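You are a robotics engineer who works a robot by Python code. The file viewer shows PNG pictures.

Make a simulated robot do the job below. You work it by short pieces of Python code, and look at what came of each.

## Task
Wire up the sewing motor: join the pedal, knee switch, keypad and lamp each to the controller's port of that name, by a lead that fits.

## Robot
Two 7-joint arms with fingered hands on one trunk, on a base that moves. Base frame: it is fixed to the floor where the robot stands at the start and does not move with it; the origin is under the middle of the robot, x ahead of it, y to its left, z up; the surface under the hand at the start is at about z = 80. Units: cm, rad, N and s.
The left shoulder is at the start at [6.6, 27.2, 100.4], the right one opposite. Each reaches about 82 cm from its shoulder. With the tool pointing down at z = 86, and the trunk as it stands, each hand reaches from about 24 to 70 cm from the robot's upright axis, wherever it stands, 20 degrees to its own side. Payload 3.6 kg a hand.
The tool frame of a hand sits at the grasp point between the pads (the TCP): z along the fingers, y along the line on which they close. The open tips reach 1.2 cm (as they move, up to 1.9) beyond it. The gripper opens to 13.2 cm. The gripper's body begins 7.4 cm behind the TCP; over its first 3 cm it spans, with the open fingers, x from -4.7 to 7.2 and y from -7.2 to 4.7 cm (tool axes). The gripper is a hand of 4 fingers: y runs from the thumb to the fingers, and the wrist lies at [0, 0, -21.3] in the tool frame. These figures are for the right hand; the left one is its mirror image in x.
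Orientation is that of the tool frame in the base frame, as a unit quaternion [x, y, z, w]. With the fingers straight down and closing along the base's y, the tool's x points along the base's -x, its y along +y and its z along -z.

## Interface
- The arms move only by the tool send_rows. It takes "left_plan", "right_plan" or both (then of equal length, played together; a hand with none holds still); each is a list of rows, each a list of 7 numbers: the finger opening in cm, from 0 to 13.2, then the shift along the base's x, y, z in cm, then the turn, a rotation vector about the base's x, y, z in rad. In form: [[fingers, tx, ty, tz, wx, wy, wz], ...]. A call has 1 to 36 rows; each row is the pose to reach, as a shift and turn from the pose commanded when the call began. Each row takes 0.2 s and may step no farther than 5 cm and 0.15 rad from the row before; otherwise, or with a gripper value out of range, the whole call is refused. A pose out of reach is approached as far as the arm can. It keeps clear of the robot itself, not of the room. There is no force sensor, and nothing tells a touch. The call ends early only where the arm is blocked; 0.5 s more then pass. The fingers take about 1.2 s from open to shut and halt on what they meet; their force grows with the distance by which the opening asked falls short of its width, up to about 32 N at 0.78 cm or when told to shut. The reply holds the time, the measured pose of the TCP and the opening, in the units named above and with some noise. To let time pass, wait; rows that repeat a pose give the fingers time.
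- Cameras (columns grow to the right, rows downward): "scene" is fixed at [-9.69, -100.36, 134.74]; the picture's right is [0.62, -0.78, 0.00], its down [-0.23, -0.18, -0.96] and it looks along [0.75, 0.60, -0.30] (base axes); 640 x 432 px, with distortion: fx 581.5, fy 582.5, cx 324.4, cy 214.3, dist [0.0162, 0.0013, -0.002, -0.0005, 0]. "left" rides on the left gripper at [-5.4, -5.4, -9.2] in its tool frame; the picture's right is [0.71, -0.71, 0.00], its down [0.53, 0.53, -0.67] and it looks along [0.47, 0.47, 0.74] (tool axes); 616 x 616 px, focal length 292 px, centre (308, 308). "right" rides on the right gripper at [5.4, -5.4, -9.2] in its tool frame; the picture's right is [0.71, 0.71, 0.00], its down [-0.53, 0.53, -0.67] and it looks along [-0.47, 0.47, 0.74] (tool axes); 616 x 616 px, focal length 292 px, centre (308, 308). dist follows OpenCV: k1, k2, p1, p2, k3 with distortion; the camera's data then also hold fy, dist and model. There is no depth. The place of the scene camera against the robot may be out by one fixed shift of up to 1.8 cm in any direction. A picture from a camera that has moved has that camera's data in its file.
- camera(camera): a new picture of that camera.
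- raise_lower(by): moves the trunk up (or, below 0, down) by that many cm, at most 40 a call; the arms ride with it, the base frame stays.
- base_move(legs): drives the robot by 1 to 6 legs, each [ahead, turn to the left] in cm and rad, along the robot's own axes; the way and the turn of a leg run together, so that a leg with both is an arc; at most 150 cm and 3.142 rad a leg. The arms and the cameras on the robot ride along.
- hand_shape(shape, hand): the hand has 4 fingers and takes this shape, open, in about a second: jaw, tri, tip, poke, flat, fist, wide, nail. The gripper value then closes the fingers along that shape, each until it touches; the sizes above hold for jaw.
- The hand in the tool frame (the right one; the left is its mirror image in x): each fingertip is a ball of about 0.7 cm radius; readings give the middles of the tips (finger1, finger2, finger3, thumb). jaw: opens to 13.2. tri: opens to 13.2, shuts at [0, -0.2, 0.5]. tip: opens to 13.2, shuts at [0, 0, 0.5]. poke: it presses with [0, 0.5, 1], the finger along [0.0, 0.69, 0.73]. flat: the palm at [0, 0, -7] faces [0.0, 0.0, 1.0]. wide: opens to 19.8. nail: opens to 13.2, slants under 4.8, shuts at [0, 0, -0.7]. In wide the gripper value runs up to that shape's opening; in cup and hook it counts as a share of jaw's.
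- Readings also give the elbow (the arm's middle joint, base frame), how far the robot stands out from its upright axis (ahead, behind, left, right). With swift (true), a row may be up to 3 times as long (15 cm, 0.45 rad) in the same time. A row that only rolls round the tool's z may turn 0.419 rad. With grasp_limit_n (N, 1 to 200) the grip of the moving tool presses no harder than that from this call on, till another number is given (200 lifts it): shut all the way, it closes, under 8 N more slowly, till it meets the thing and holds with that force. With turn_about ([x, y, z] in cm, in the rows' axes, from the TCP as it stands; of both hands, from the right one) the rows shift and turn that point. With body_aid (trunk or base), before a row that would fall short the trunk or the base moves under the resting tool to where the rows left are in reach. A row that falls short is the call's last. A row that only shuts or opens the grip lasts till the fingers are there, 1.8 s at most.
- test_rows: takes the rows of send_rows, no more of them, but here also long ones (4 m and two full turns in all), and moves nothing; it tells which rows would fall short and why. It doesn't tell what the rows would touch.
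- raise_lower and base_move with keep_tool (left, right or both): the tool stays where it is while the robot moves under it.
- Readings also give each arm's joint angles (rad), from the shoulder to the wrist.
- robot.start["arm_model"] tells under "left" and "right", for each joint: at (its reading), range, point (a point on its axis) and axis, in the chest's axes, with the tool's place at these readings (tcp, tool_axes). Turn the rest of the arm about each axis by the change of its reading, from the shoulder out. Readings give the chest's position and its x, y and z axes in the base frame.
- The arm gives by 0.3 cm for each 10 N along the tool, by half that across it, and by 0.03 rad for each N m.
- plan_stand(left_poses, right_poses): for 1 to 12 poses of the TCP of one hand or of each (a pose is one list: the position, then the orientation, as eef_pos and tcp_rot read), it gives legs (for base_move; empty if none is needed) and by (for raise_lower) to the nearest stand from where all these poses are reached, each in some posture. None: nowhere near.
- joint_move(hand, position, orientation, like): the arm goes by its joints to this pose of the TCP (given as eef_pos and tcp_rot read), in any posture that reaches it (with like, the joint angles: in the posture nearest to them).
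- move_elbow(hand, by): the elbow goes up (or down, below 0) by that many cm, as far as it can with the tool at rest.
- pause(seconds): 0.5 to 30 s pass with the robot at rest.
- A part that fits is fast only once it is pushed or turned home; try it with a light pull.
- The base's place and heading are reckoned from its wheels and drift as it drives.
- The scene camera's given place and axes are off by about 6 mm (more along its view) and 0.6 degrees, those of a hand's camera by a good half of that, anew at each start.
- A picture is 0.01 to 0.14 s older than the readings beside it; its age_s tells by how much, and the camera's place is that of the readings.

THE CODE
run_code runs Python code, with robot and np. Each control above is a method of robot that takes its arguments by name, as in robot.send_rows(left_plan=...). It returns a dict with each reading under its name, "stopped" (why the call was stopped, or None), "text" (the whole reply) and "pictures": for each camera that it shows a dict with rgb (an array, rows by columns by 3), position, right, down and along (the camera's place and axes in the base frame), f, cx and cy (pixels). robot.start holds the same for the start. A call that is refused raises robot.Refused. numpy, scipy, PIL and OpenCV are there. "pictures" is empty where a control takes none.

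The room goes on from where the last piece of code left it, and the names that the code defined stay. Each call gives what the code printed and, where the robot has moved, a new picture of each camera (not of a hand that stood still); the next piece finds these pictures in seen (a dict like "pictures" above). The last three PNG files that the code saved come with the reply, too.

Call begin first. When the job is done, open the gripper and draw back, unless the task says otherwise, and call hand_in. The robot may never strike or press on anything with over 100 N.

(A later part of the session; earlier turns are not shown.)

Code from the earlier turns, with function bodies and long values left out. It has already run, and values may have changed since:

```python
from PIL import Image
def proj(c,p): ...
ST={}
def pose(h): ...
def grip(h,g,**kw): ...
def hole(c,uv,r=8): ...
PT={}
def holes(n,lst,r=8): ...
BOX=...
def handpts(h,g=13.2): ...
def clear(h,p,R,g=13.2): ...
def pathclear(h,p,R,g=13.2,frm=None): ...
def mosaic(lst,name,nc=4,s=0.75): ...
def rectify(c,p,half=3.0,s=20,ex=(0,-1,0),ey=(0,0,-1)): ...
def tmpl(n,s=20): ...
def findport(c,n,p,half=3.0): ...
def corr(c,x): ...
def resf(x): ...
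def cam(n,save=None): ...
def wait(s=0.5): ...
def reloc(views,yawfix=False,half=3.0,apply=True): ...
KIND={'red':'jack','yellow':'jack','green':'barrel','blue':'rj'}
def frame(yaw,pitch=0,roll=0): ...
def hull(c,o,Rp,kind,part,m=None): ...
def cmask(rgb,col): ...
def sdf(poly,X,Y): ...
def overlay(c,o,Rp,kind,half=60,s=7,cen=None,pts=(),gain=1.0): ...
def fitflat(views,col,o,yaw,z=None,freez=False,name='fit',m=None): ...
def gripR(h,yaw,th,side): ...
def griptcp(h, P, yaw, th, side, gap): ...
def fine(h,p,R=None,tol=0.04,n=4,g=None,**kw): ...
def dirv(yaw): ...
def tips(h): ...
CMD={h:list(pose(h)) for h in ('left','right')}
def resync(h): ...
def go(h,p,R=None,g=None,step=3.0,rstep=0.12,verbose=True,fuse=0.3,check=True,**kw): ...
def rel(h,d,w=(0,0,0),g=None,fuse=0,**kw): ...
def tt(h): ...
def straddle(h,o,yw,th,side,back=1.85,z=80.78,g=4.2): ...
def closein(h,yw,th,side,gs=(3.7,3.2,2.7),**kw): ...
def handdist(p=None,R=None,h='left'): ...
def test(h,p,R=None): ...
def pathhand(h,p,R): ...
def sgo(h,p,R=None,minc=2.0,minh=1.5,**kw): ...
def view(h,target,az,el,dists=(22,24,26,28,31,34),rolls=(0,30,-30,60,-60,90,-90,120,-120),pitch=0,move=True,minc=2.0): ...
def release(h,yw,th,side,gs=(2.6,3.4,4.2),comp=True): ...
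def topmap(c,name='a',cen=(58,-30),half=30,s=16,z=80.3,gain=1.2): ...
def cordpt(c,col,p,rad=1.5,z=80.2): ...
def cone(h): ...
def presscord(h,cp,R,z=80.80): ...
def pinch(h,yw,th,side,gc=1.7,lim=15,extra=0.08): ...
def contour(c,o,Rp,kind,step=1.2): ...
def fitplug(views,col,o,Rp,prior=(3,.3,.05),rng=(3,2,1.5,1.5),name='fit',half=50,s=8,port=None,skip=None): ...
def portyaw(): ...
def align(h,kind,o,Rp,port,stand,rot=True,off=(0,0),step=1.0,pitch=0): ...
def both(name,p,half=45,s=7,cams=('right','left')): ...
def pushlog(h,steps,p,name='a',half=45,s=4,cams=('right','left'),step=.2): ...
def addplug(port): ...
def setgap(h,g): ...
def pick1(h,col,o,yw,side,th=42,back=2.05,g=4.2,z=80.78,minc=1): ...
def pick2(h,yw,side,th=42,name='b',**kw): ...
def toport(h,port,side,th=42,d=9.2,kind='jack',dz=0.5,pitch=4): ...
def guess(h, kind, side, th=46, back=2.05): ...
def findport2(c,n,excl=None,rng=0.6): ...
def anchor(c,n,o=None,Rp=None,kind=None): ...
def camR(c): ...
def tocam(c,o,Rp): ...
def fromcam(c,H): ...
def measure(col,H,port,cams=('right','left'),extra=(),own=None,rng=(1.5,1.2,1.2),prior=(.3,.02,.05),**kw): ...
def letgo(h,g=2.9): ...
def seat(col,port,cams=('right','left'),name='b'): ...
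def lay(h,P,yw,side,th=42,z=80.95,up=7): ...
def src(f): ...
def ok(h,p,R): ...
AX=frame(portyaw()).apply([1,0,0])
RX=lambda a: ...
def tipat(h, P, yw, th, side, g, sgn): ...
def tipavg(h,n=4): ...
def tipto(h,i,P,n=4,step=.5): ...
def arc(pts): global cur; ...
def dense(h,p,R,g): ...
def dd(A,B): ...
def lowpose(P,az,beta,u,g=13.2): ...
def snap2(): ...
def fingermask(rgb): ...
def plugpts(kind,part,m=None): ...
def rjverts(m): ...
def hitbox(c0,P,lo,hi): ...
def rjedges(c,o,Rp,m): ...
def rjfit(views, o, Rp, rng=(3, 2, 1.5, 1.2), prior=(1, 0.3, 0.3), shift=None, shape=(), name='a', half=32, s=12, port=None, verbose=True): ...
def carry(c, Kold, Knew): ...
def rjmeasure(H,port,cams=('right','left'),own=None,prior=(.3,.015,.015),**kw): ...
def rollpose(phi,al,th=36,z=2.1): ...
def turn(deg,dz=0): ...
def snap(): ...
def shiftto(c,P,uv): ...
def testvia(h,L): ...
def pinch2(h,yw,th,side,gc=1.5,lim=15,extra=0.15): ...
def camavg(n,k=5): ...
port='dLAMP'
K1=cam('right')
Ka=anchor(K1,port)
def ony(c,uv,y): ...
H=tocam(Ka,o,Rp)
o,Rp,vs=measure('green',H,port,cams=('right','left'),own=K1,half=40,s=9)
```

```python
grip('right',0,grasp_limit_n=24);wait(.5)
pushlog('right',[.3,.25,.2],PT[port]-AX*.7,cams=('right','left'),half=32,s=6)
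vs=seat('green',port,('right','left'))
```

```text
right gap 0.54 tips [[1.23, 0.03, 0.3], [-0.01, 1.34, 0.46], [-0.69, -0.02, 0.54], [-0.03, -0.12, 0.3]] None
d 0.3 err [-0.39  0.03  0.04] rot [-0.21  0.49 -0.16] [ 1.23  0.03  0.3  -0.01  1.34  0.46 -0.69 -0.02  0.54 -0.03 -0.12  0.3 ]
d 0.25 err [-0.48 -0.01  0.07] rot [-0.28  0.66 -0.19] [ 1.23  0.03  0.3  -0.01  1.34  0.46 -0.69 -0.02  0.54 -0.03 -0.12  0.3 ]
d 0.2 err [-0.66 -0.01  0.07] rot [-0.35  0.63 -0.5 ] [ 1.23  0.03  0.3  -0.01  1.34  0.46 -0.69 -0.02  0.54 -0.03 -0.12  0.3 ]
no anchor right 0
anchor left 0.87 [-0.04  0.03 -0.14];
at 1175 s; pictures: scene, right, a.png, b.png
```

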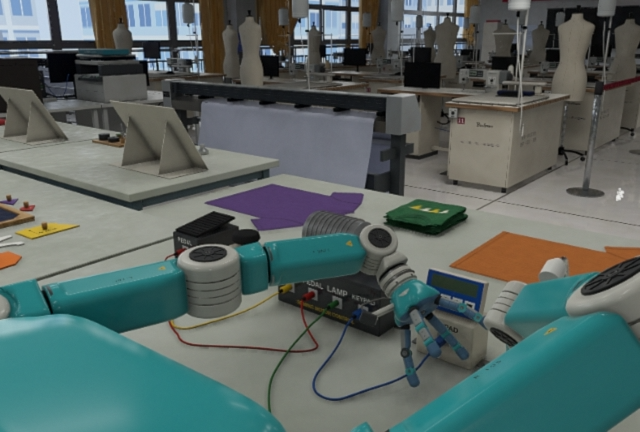

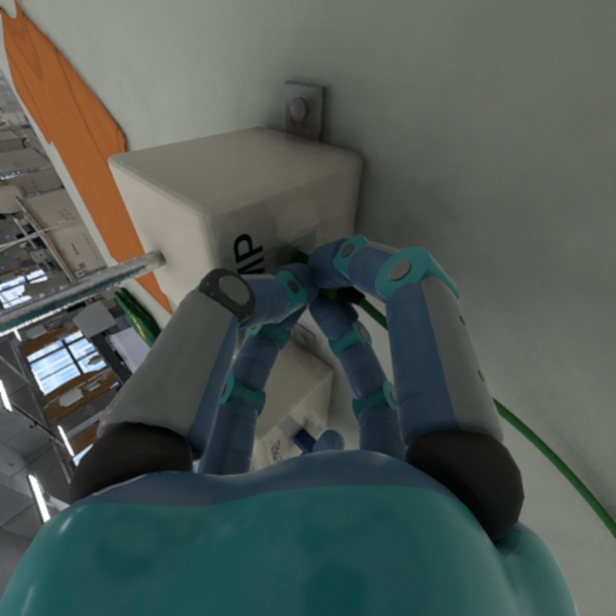

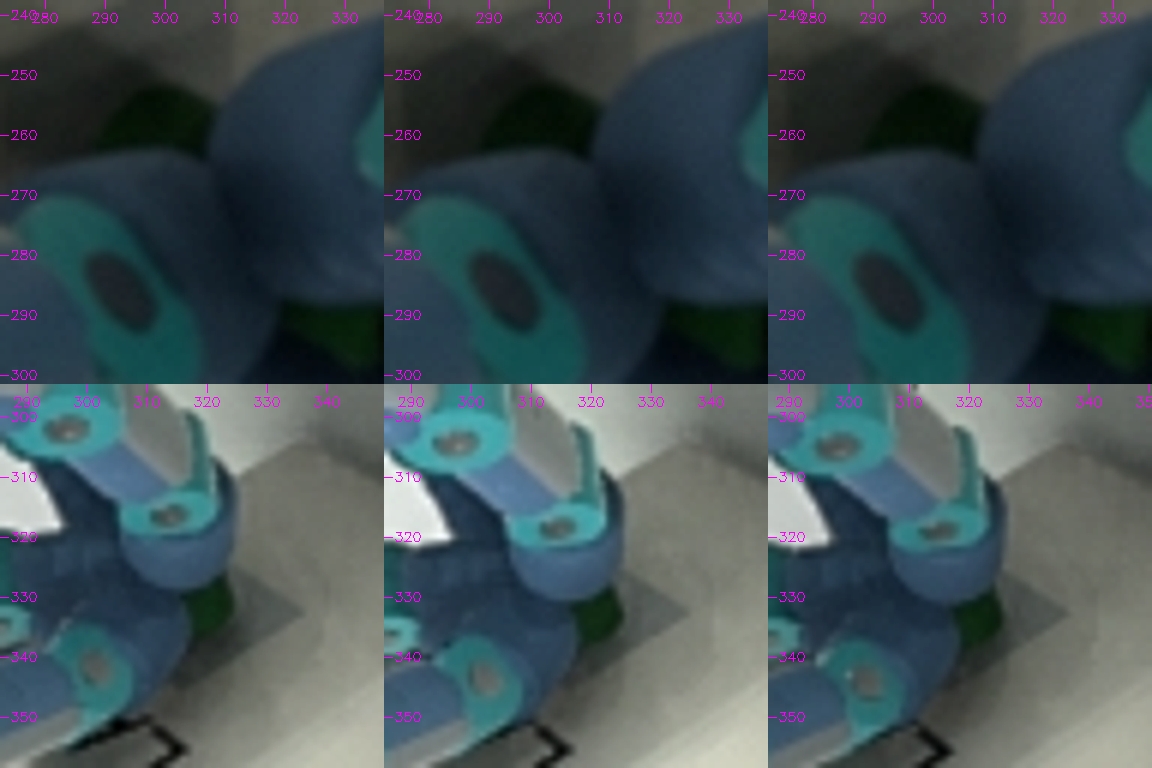

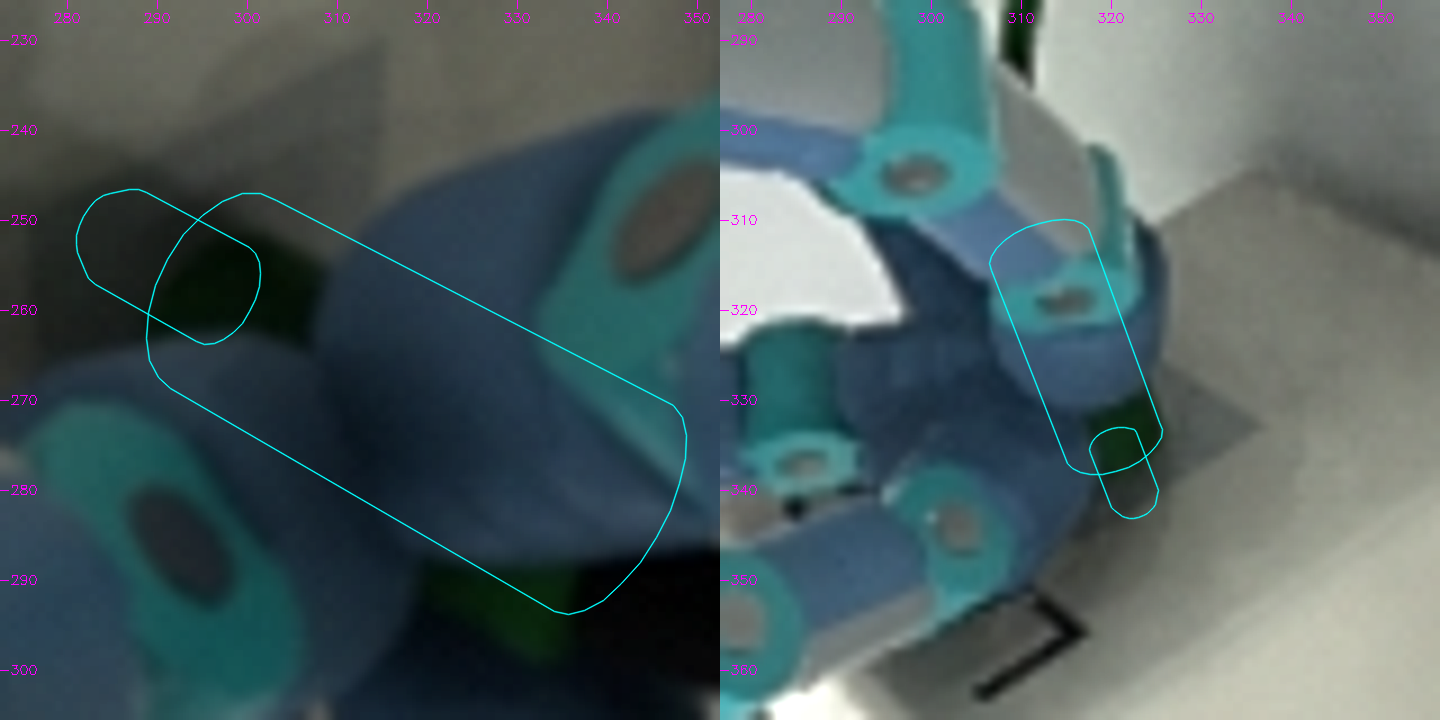

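```python
pushlog('right',[.15,-.75,-.25,.85],PT[port]-AX*.7,cams=('right','left'),half=32,s=6)
```

```text
d 0.15 err [-0.8  -0.    0.07] rot [-0.18  0.7  -0.43] [ 1.23  0.03  0.3  -0.01  1.34  0.46 -0.69 -0.02  0.54 -0.03 -0.12  0.3 ]
d -0.75 err [-0.07 -0.01  0.08] rot [ 0.05 -0.12 -0.17] [ 1.23  0.03  0.3  -0.01  1.34  0.46 -0.69 -0.02  0.54 -0.07  0.04  0.31]
d -0.25 err [ 0.14 -0.01  0.09] rot [-0.22 -0.44 -0.28] [ 1.23  0.03  0.3  -0.01  1.34  0.46 -0.69 -0.02  0.54 -0.08 -0.02  0.17]
d 0.85 err [-0.67 -0.02  0.09] rot [-0.04  0.56 -0.09] [ 1.23  0.03  0.3  -0.01  1.34  0.46 -0.69 -0.02  0.54 -0.08 -0.02  0.17]
at 1181 s; pictures: scene, a.png
```

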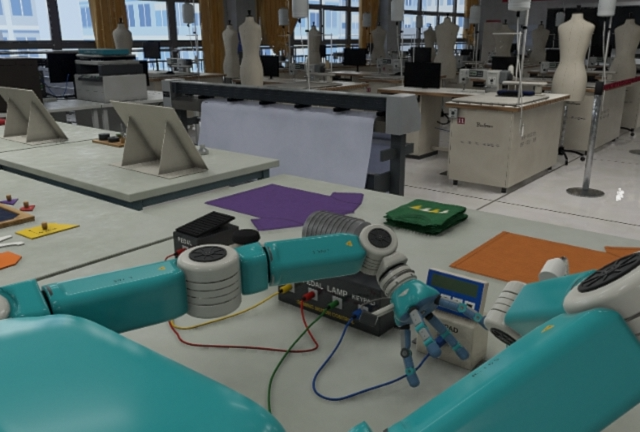

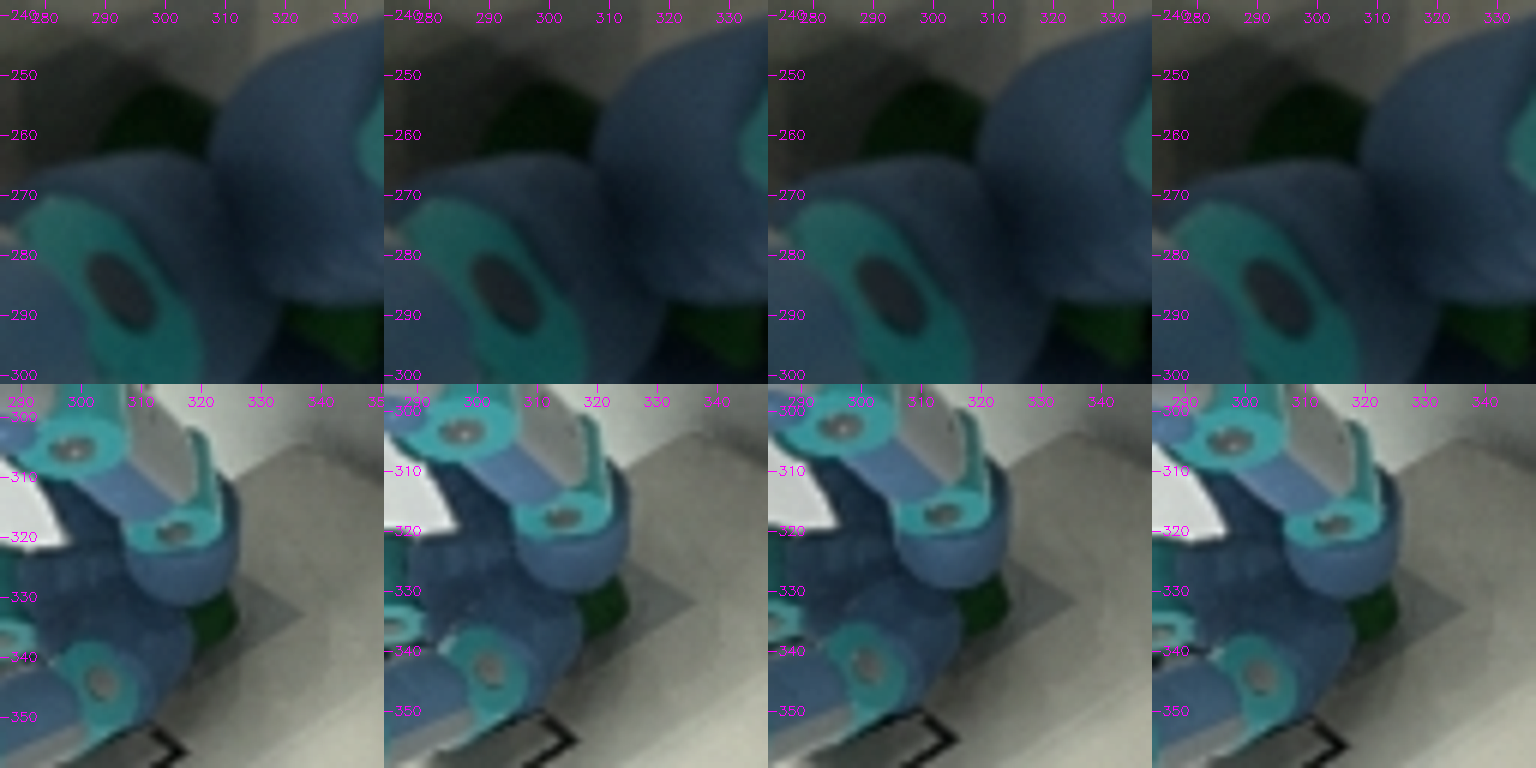

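```python
rel('right',-AX*.5+[0,0,.05],check=False,verbose=False)
letgo('right');addplug(port)
vs=seat('green',port,('right','left'))
```

```text
open [ 2.2   0.04  0.49  0.02  2.15  0.44 -1.9   0.03  0.38  0.   -1.74  0.46] [-0.46  0.08  0.05]
[ 2.24 -0.07  0.52  0.02  2.27  0.52 -3.1   0.07  0.62  0.   -2.93  0.62]
right at [ 67.1  -78.37  91.6 ] err [-0.05 -0.05  0.04] rot err 0.001 gap 3.55 j [ 2.37  1.28 -2.17  2.02  1.23 -0.82 -0.98]
anchor right 0.92 [ 0.05 -0.15 -0.03]; anchor left 0.94 [-0.04  0.01 -0.11];
at 1186 s; pictures: scene, right, b.png
```

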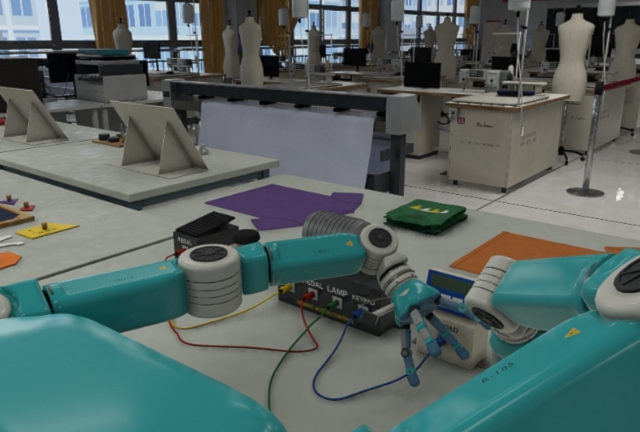

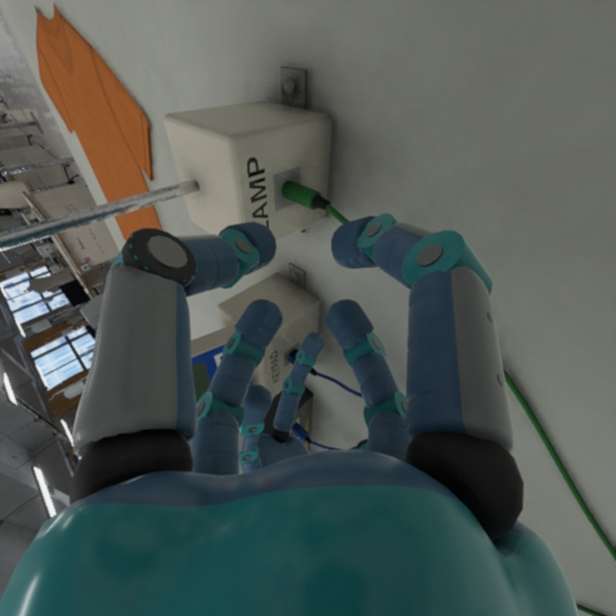

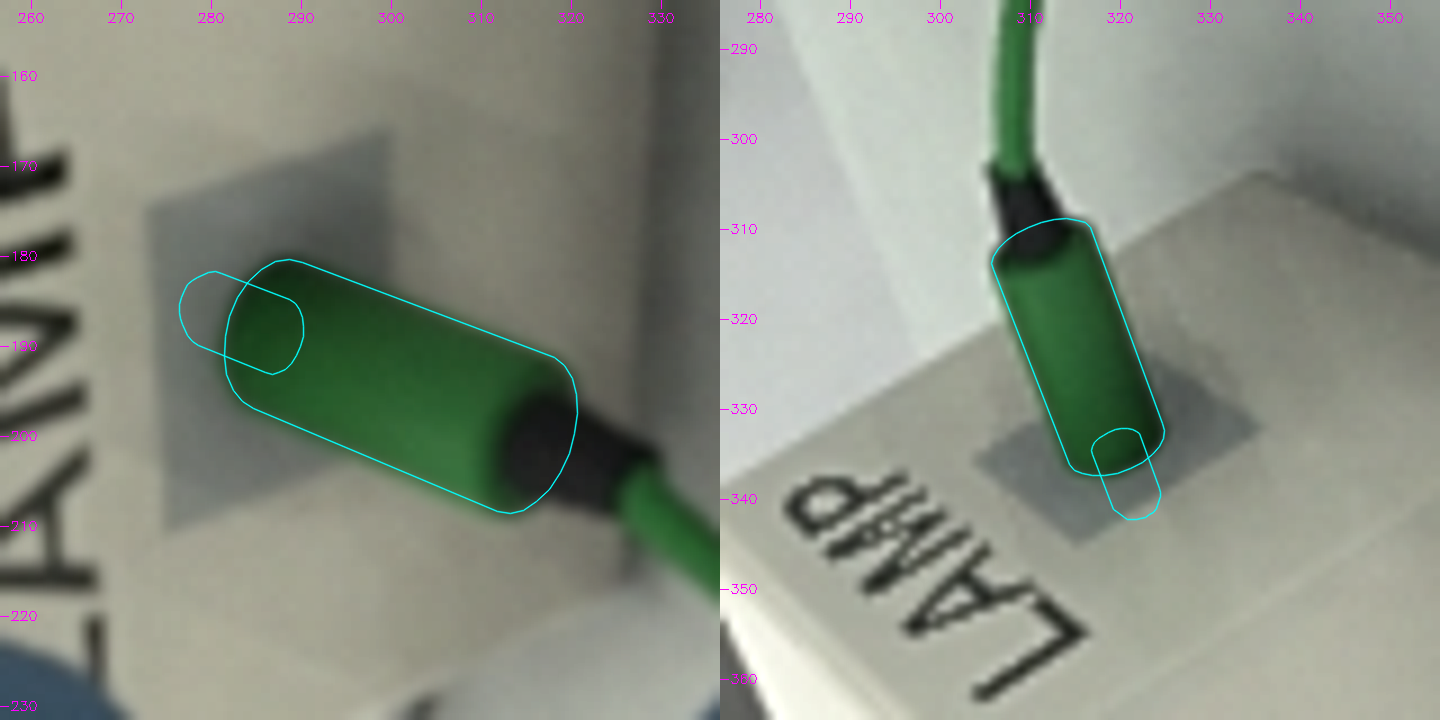

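```python
sgo('right',CMD['right'][0]+[-10,-5,7],minc=1.5)
sgo('left',CMD['left'][0]+[-7,5,10],minc=1.2)
setgap('right',13.2)
print(CMD['left'][0],CMD['right'][0])
```

```text
right at [ 57.18 -83.42  98.58] err [ 0.03 -0.1   0.02] rot err 0.001 gap 3.55 j [ 2.61  1.69 -2.09  2.28  1.43 -1.11 -1.23]
left at [ 58.51 -61.53  98.78] err [0.06 0.08 0.22] rot err 0.002 gap 13.13 j [ 1.9   0.56 -1.3   1.19 -0.56  1.04  2.74]
[ 58.47 -61.58  98.62] [ 57.16 -83.35  98.56]
at 1192 s; pictures: scene, right, left
```

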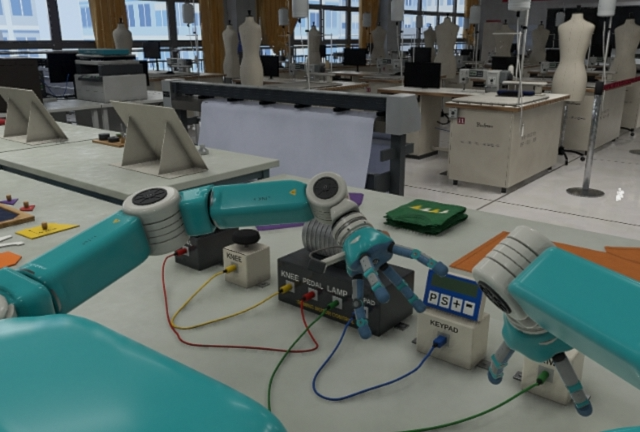

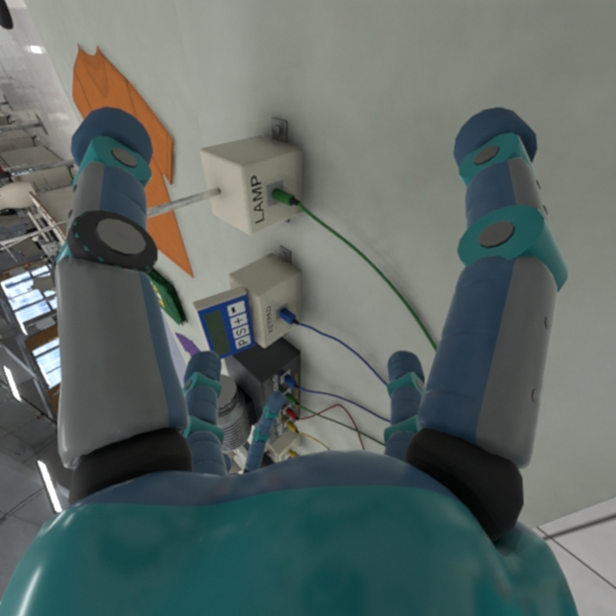

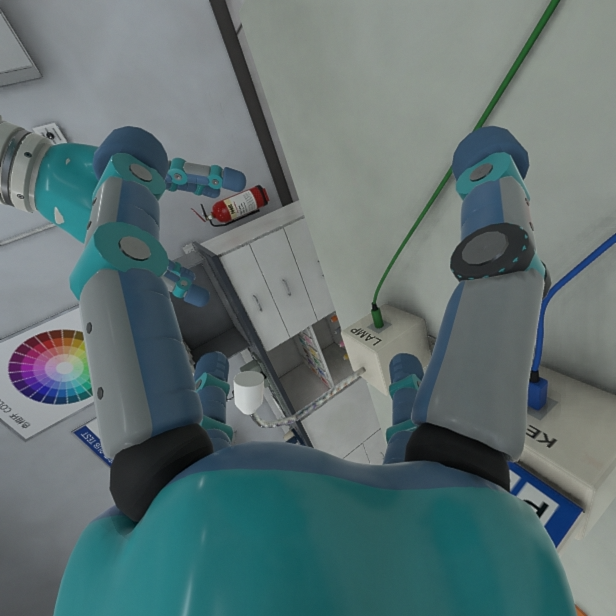

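```python
COL={'cKEY':'blue','dKEY':'blue','cLAMP':'green','dLAMP':'green','cPED':'red','dPED':'red','cKNEE':'yellow','dKNEE':'yellow'}
FIN={}
def chk(c,n):
    kind=KIND[COL[n]];o=PT[n].copy();Rp=frame(portyaw());a=anchor(c,n,o-AX*.05,Rp,kind)
    return overlay(a,o,Rp,kind,half=34,s=7,cen=proj(a,o-AX*1.2),gain=1.4)
c=view('left',PT['dKEY']-AX*1,-45,48,dists=(22,24,26,28,31),minc=2.5)
if c is not None: FIN['dKEY']=chk(c,'dKEY')
sgo('left',CMD['left'][0]+[-4,4,4],minc=1.5)
c=view('left',(PT['cKEY']+PT['cLAMP'])/2-AX*1,-35,55,dists=(22,24,26,28,31),minc=2.5)
if c is not None:
    for n in ('cKEY','cLAMP'): FIN[n]=chk(c,n)
c=view('left',(PT['cPED']+PT['cKNEE'])/2-AX*1,-35,55,dists=(22,24,26,28,31),minc=2.5)
if c is not None:
    for n in ('cPED','cKNEE'): FIN[n]=chk(c,n)
ims=list(FIN.values());ims+=[np.zeros_like(ims[0])]*((-len(ims))%3);print(list(FIN))
mosaic(ims,'a',3,1)
```

```text
view 24 90 [ 69.31 -54.23  93.4 ]
anchor left 0.93 [ 0.03  0.05 -0.01]; left at [ 65.18 -50.17  97.46] err [-0.16  0.05  0.04] rot err 0.006 gap 13.13 j [ 2.52  0.48 -1.98  1.7  -1.8   1.13  2.08]
view 24 90 [ 69.61 -35.35  94.31]
anchor left 0.98 [ 0.14  0.17 -0.01]; anchor left 0.97 [ 0.06  0.16 -0.  ]; view 24 90 [ 69.76 -22.54  94.3 ]
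anchor left 0.97 [-0.07  0.15 -0.13]; anchor left 0.97 [-0.11  0.18 -0.12]; ['dKEY', 'cKEY', 'cLAMP', 'cPED', 'cKNEE']
at 1201 s; pictures: scene, left, a.png
```

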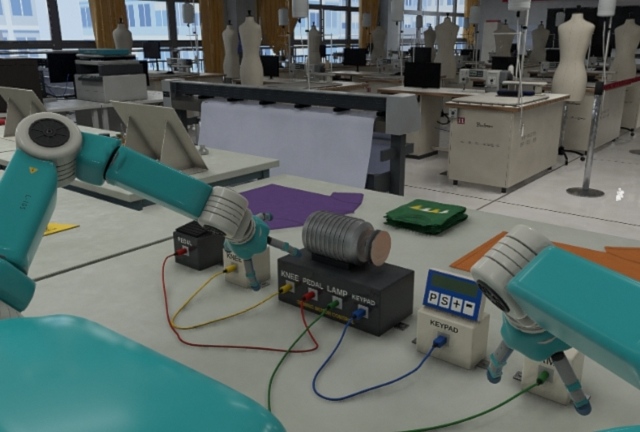

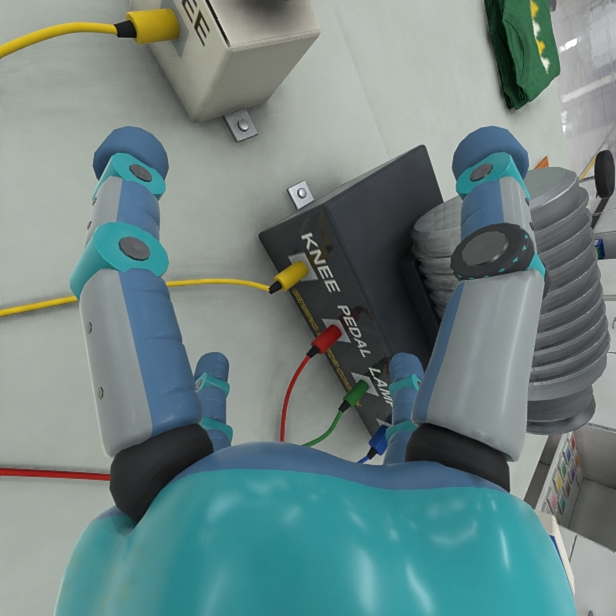

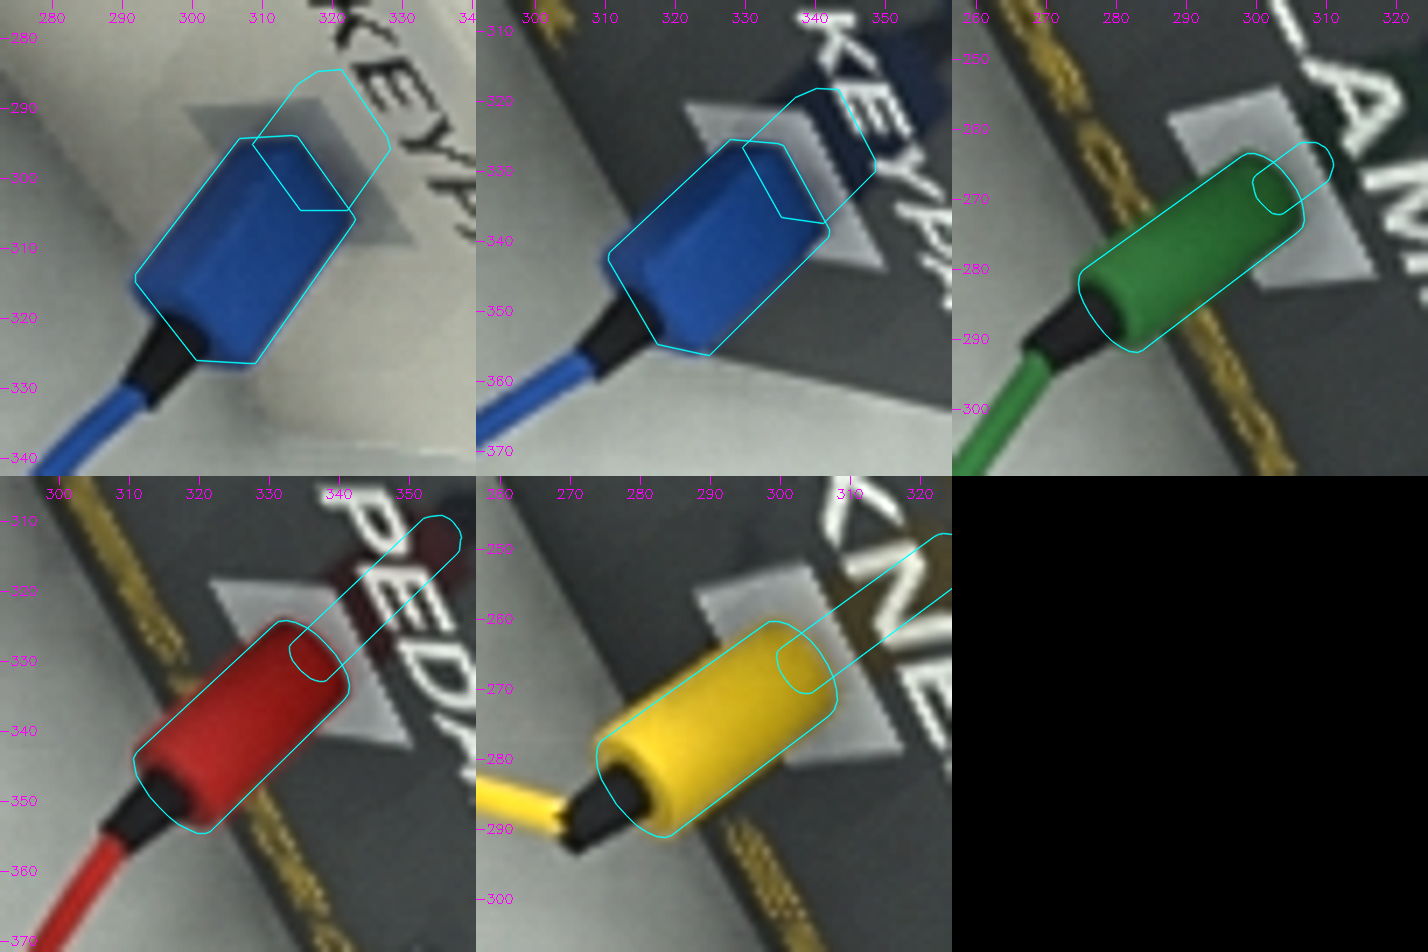

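```python
sgo('left',CMD['left'][0]+[-8,2,6],minc=1.5)
ims=[]
for n,az in (('dKNEE',15),('dPED',35)):
    c=view('left',PT[n]-AX*1,az,50,dists=(26,28,31,34),minc=4)
    if c is not None: ims.append(chk(c,n))
if ims: mosaic(ims,'a',len(ims),1)
```

```text
left at [ 61.75 -20.39 100.37] err [-0.01  0.17  0.02] rot err 0.001 gap 13.13 j [ 2.54  1.32 -2.08  2.14 -1.91  1.27  1.71]
view 26 -120 [66.89 -8.75 95.35]
anchor left 0.92 [-0.11  0.29 -0.04]; view 26 -90 [68.31  6.31 95.32]
anchor left 0.96 [-0.3   0.11 -0.17];
at 1208 s; pictures: scene, left, a.png
```

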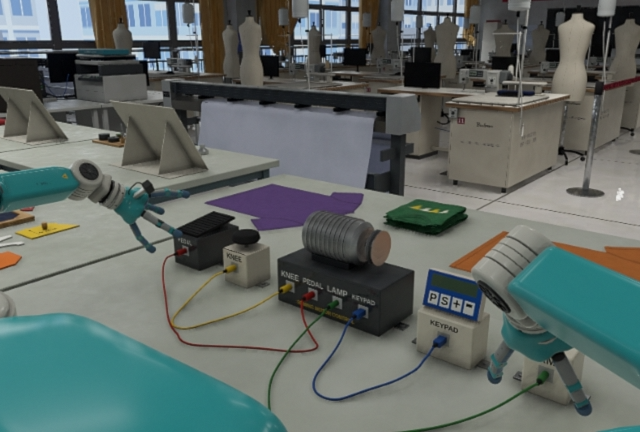

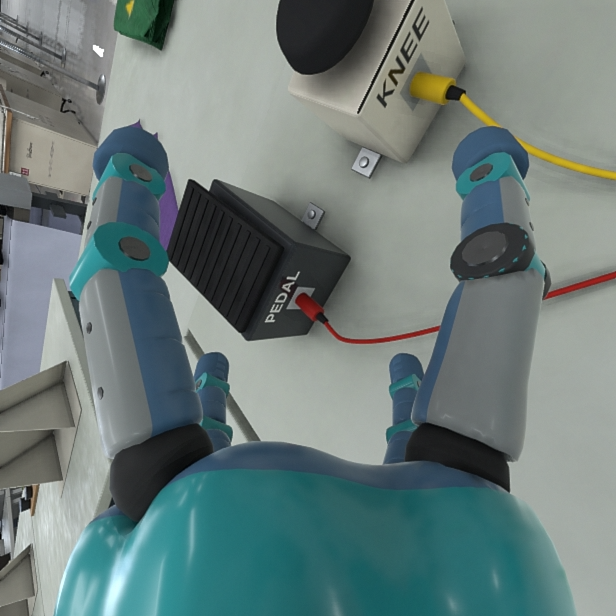

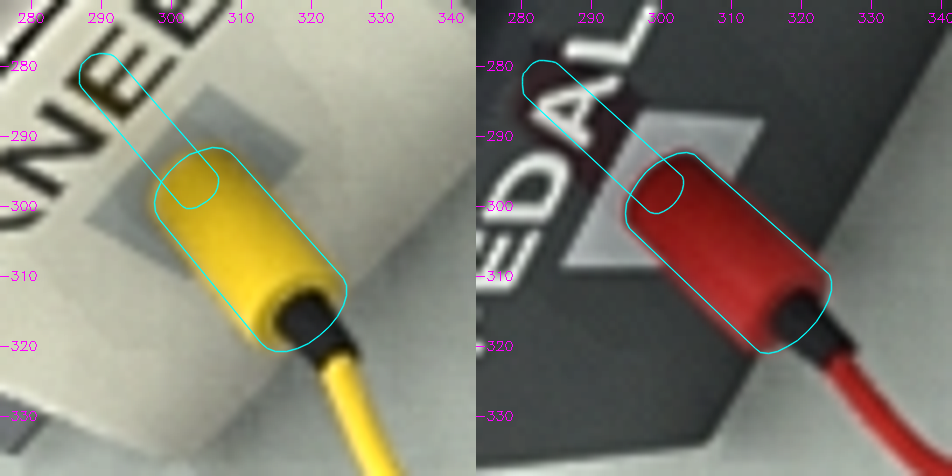

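```python
sgo('left',CMD['left'][0]+[-12,-3,11],minc=1.5)
sgo('right',CMD['right'][0]+[-4,-4,9],minc=1.5)
c=view('left',np.array([50,-45,80.]),-90,50,dists=(48,52,56,60),minc=12)
wait(3)
print(pose('left')[0],pose('right')[0],ST['left_finger_gap'],ST['right_finger_gap'])
Image.fromarray(cam('scene')['rgb']).resize((1280,864),Image.LANCZOS).save('a.png')
```

```text
left at [ 56.31   3.16 106.36] err [-0.05 -0.1   0.03] rot err 0.006 gap 13.13 j [ 2.12  2.07 -1.61  1.64 -0.99  1.03 -2.05]
right at [ 53.01 -87.35 107.78] err [-0.15 -0.    0.22] rot err 0.003 gap 13.15 j [ 2.73  1.83 -1.88  2.16  1.68 -1.4  -1.5 ]
view 48 0 [ 50.   -21.5  107.34]
[ 49.94 -21.34 107.37] [ 53.01 -87.4  107.68] 13.13 13.15
at 1219 s; pictures: scene, right, left, a.png
```

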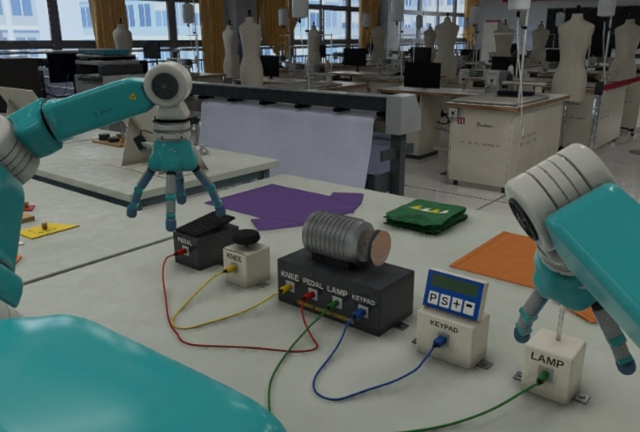

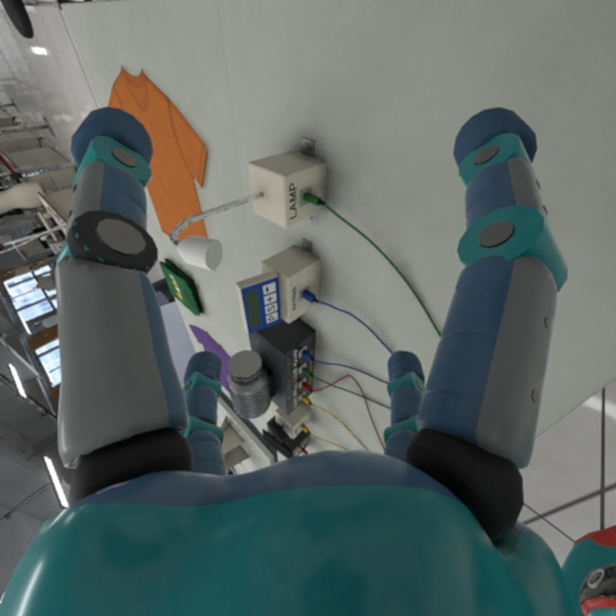

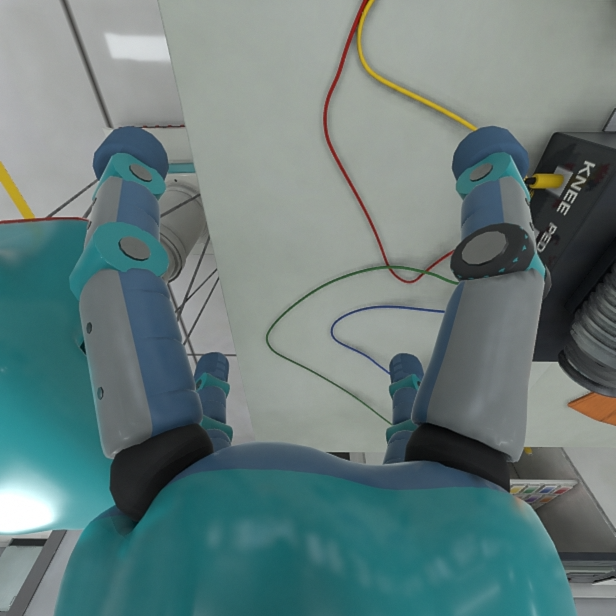

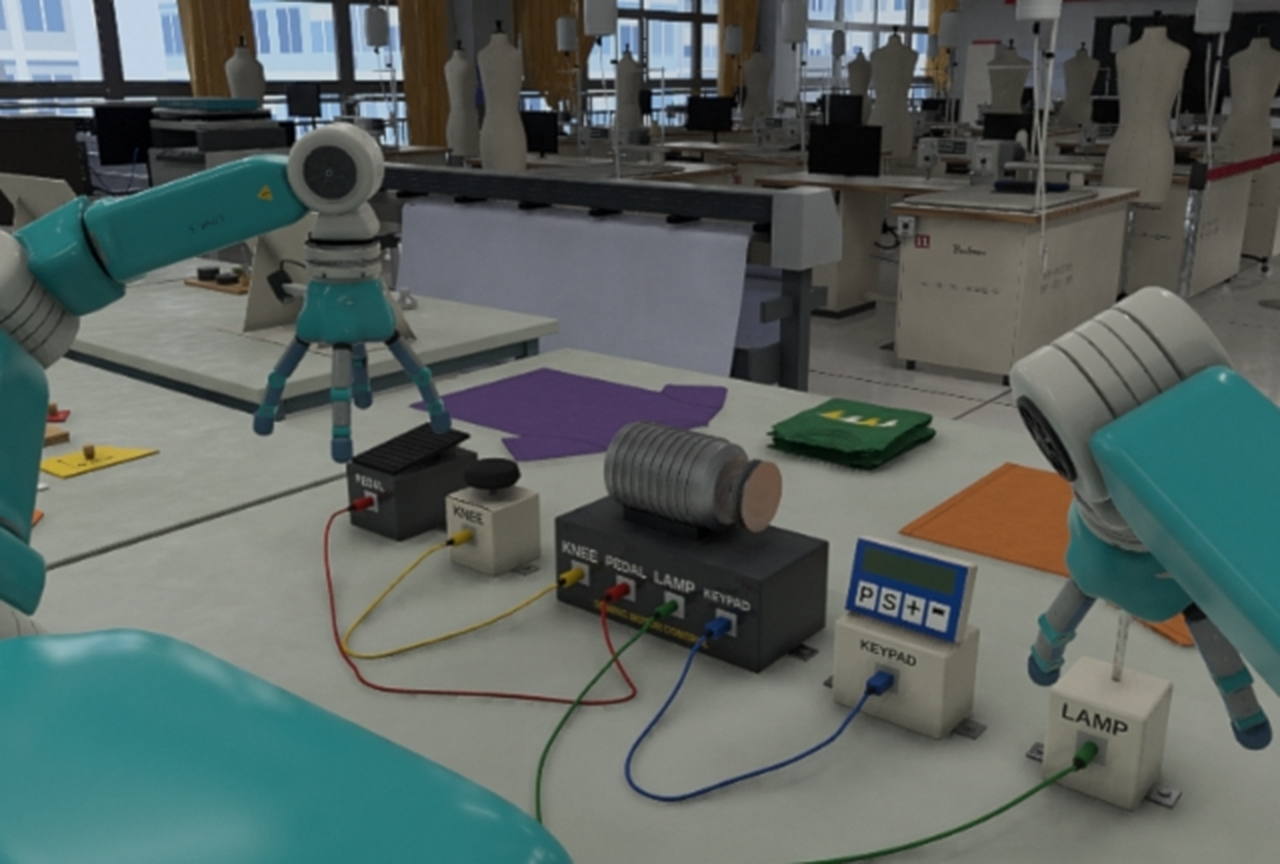

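Request:
hand_in()

```text
Handed in.
```

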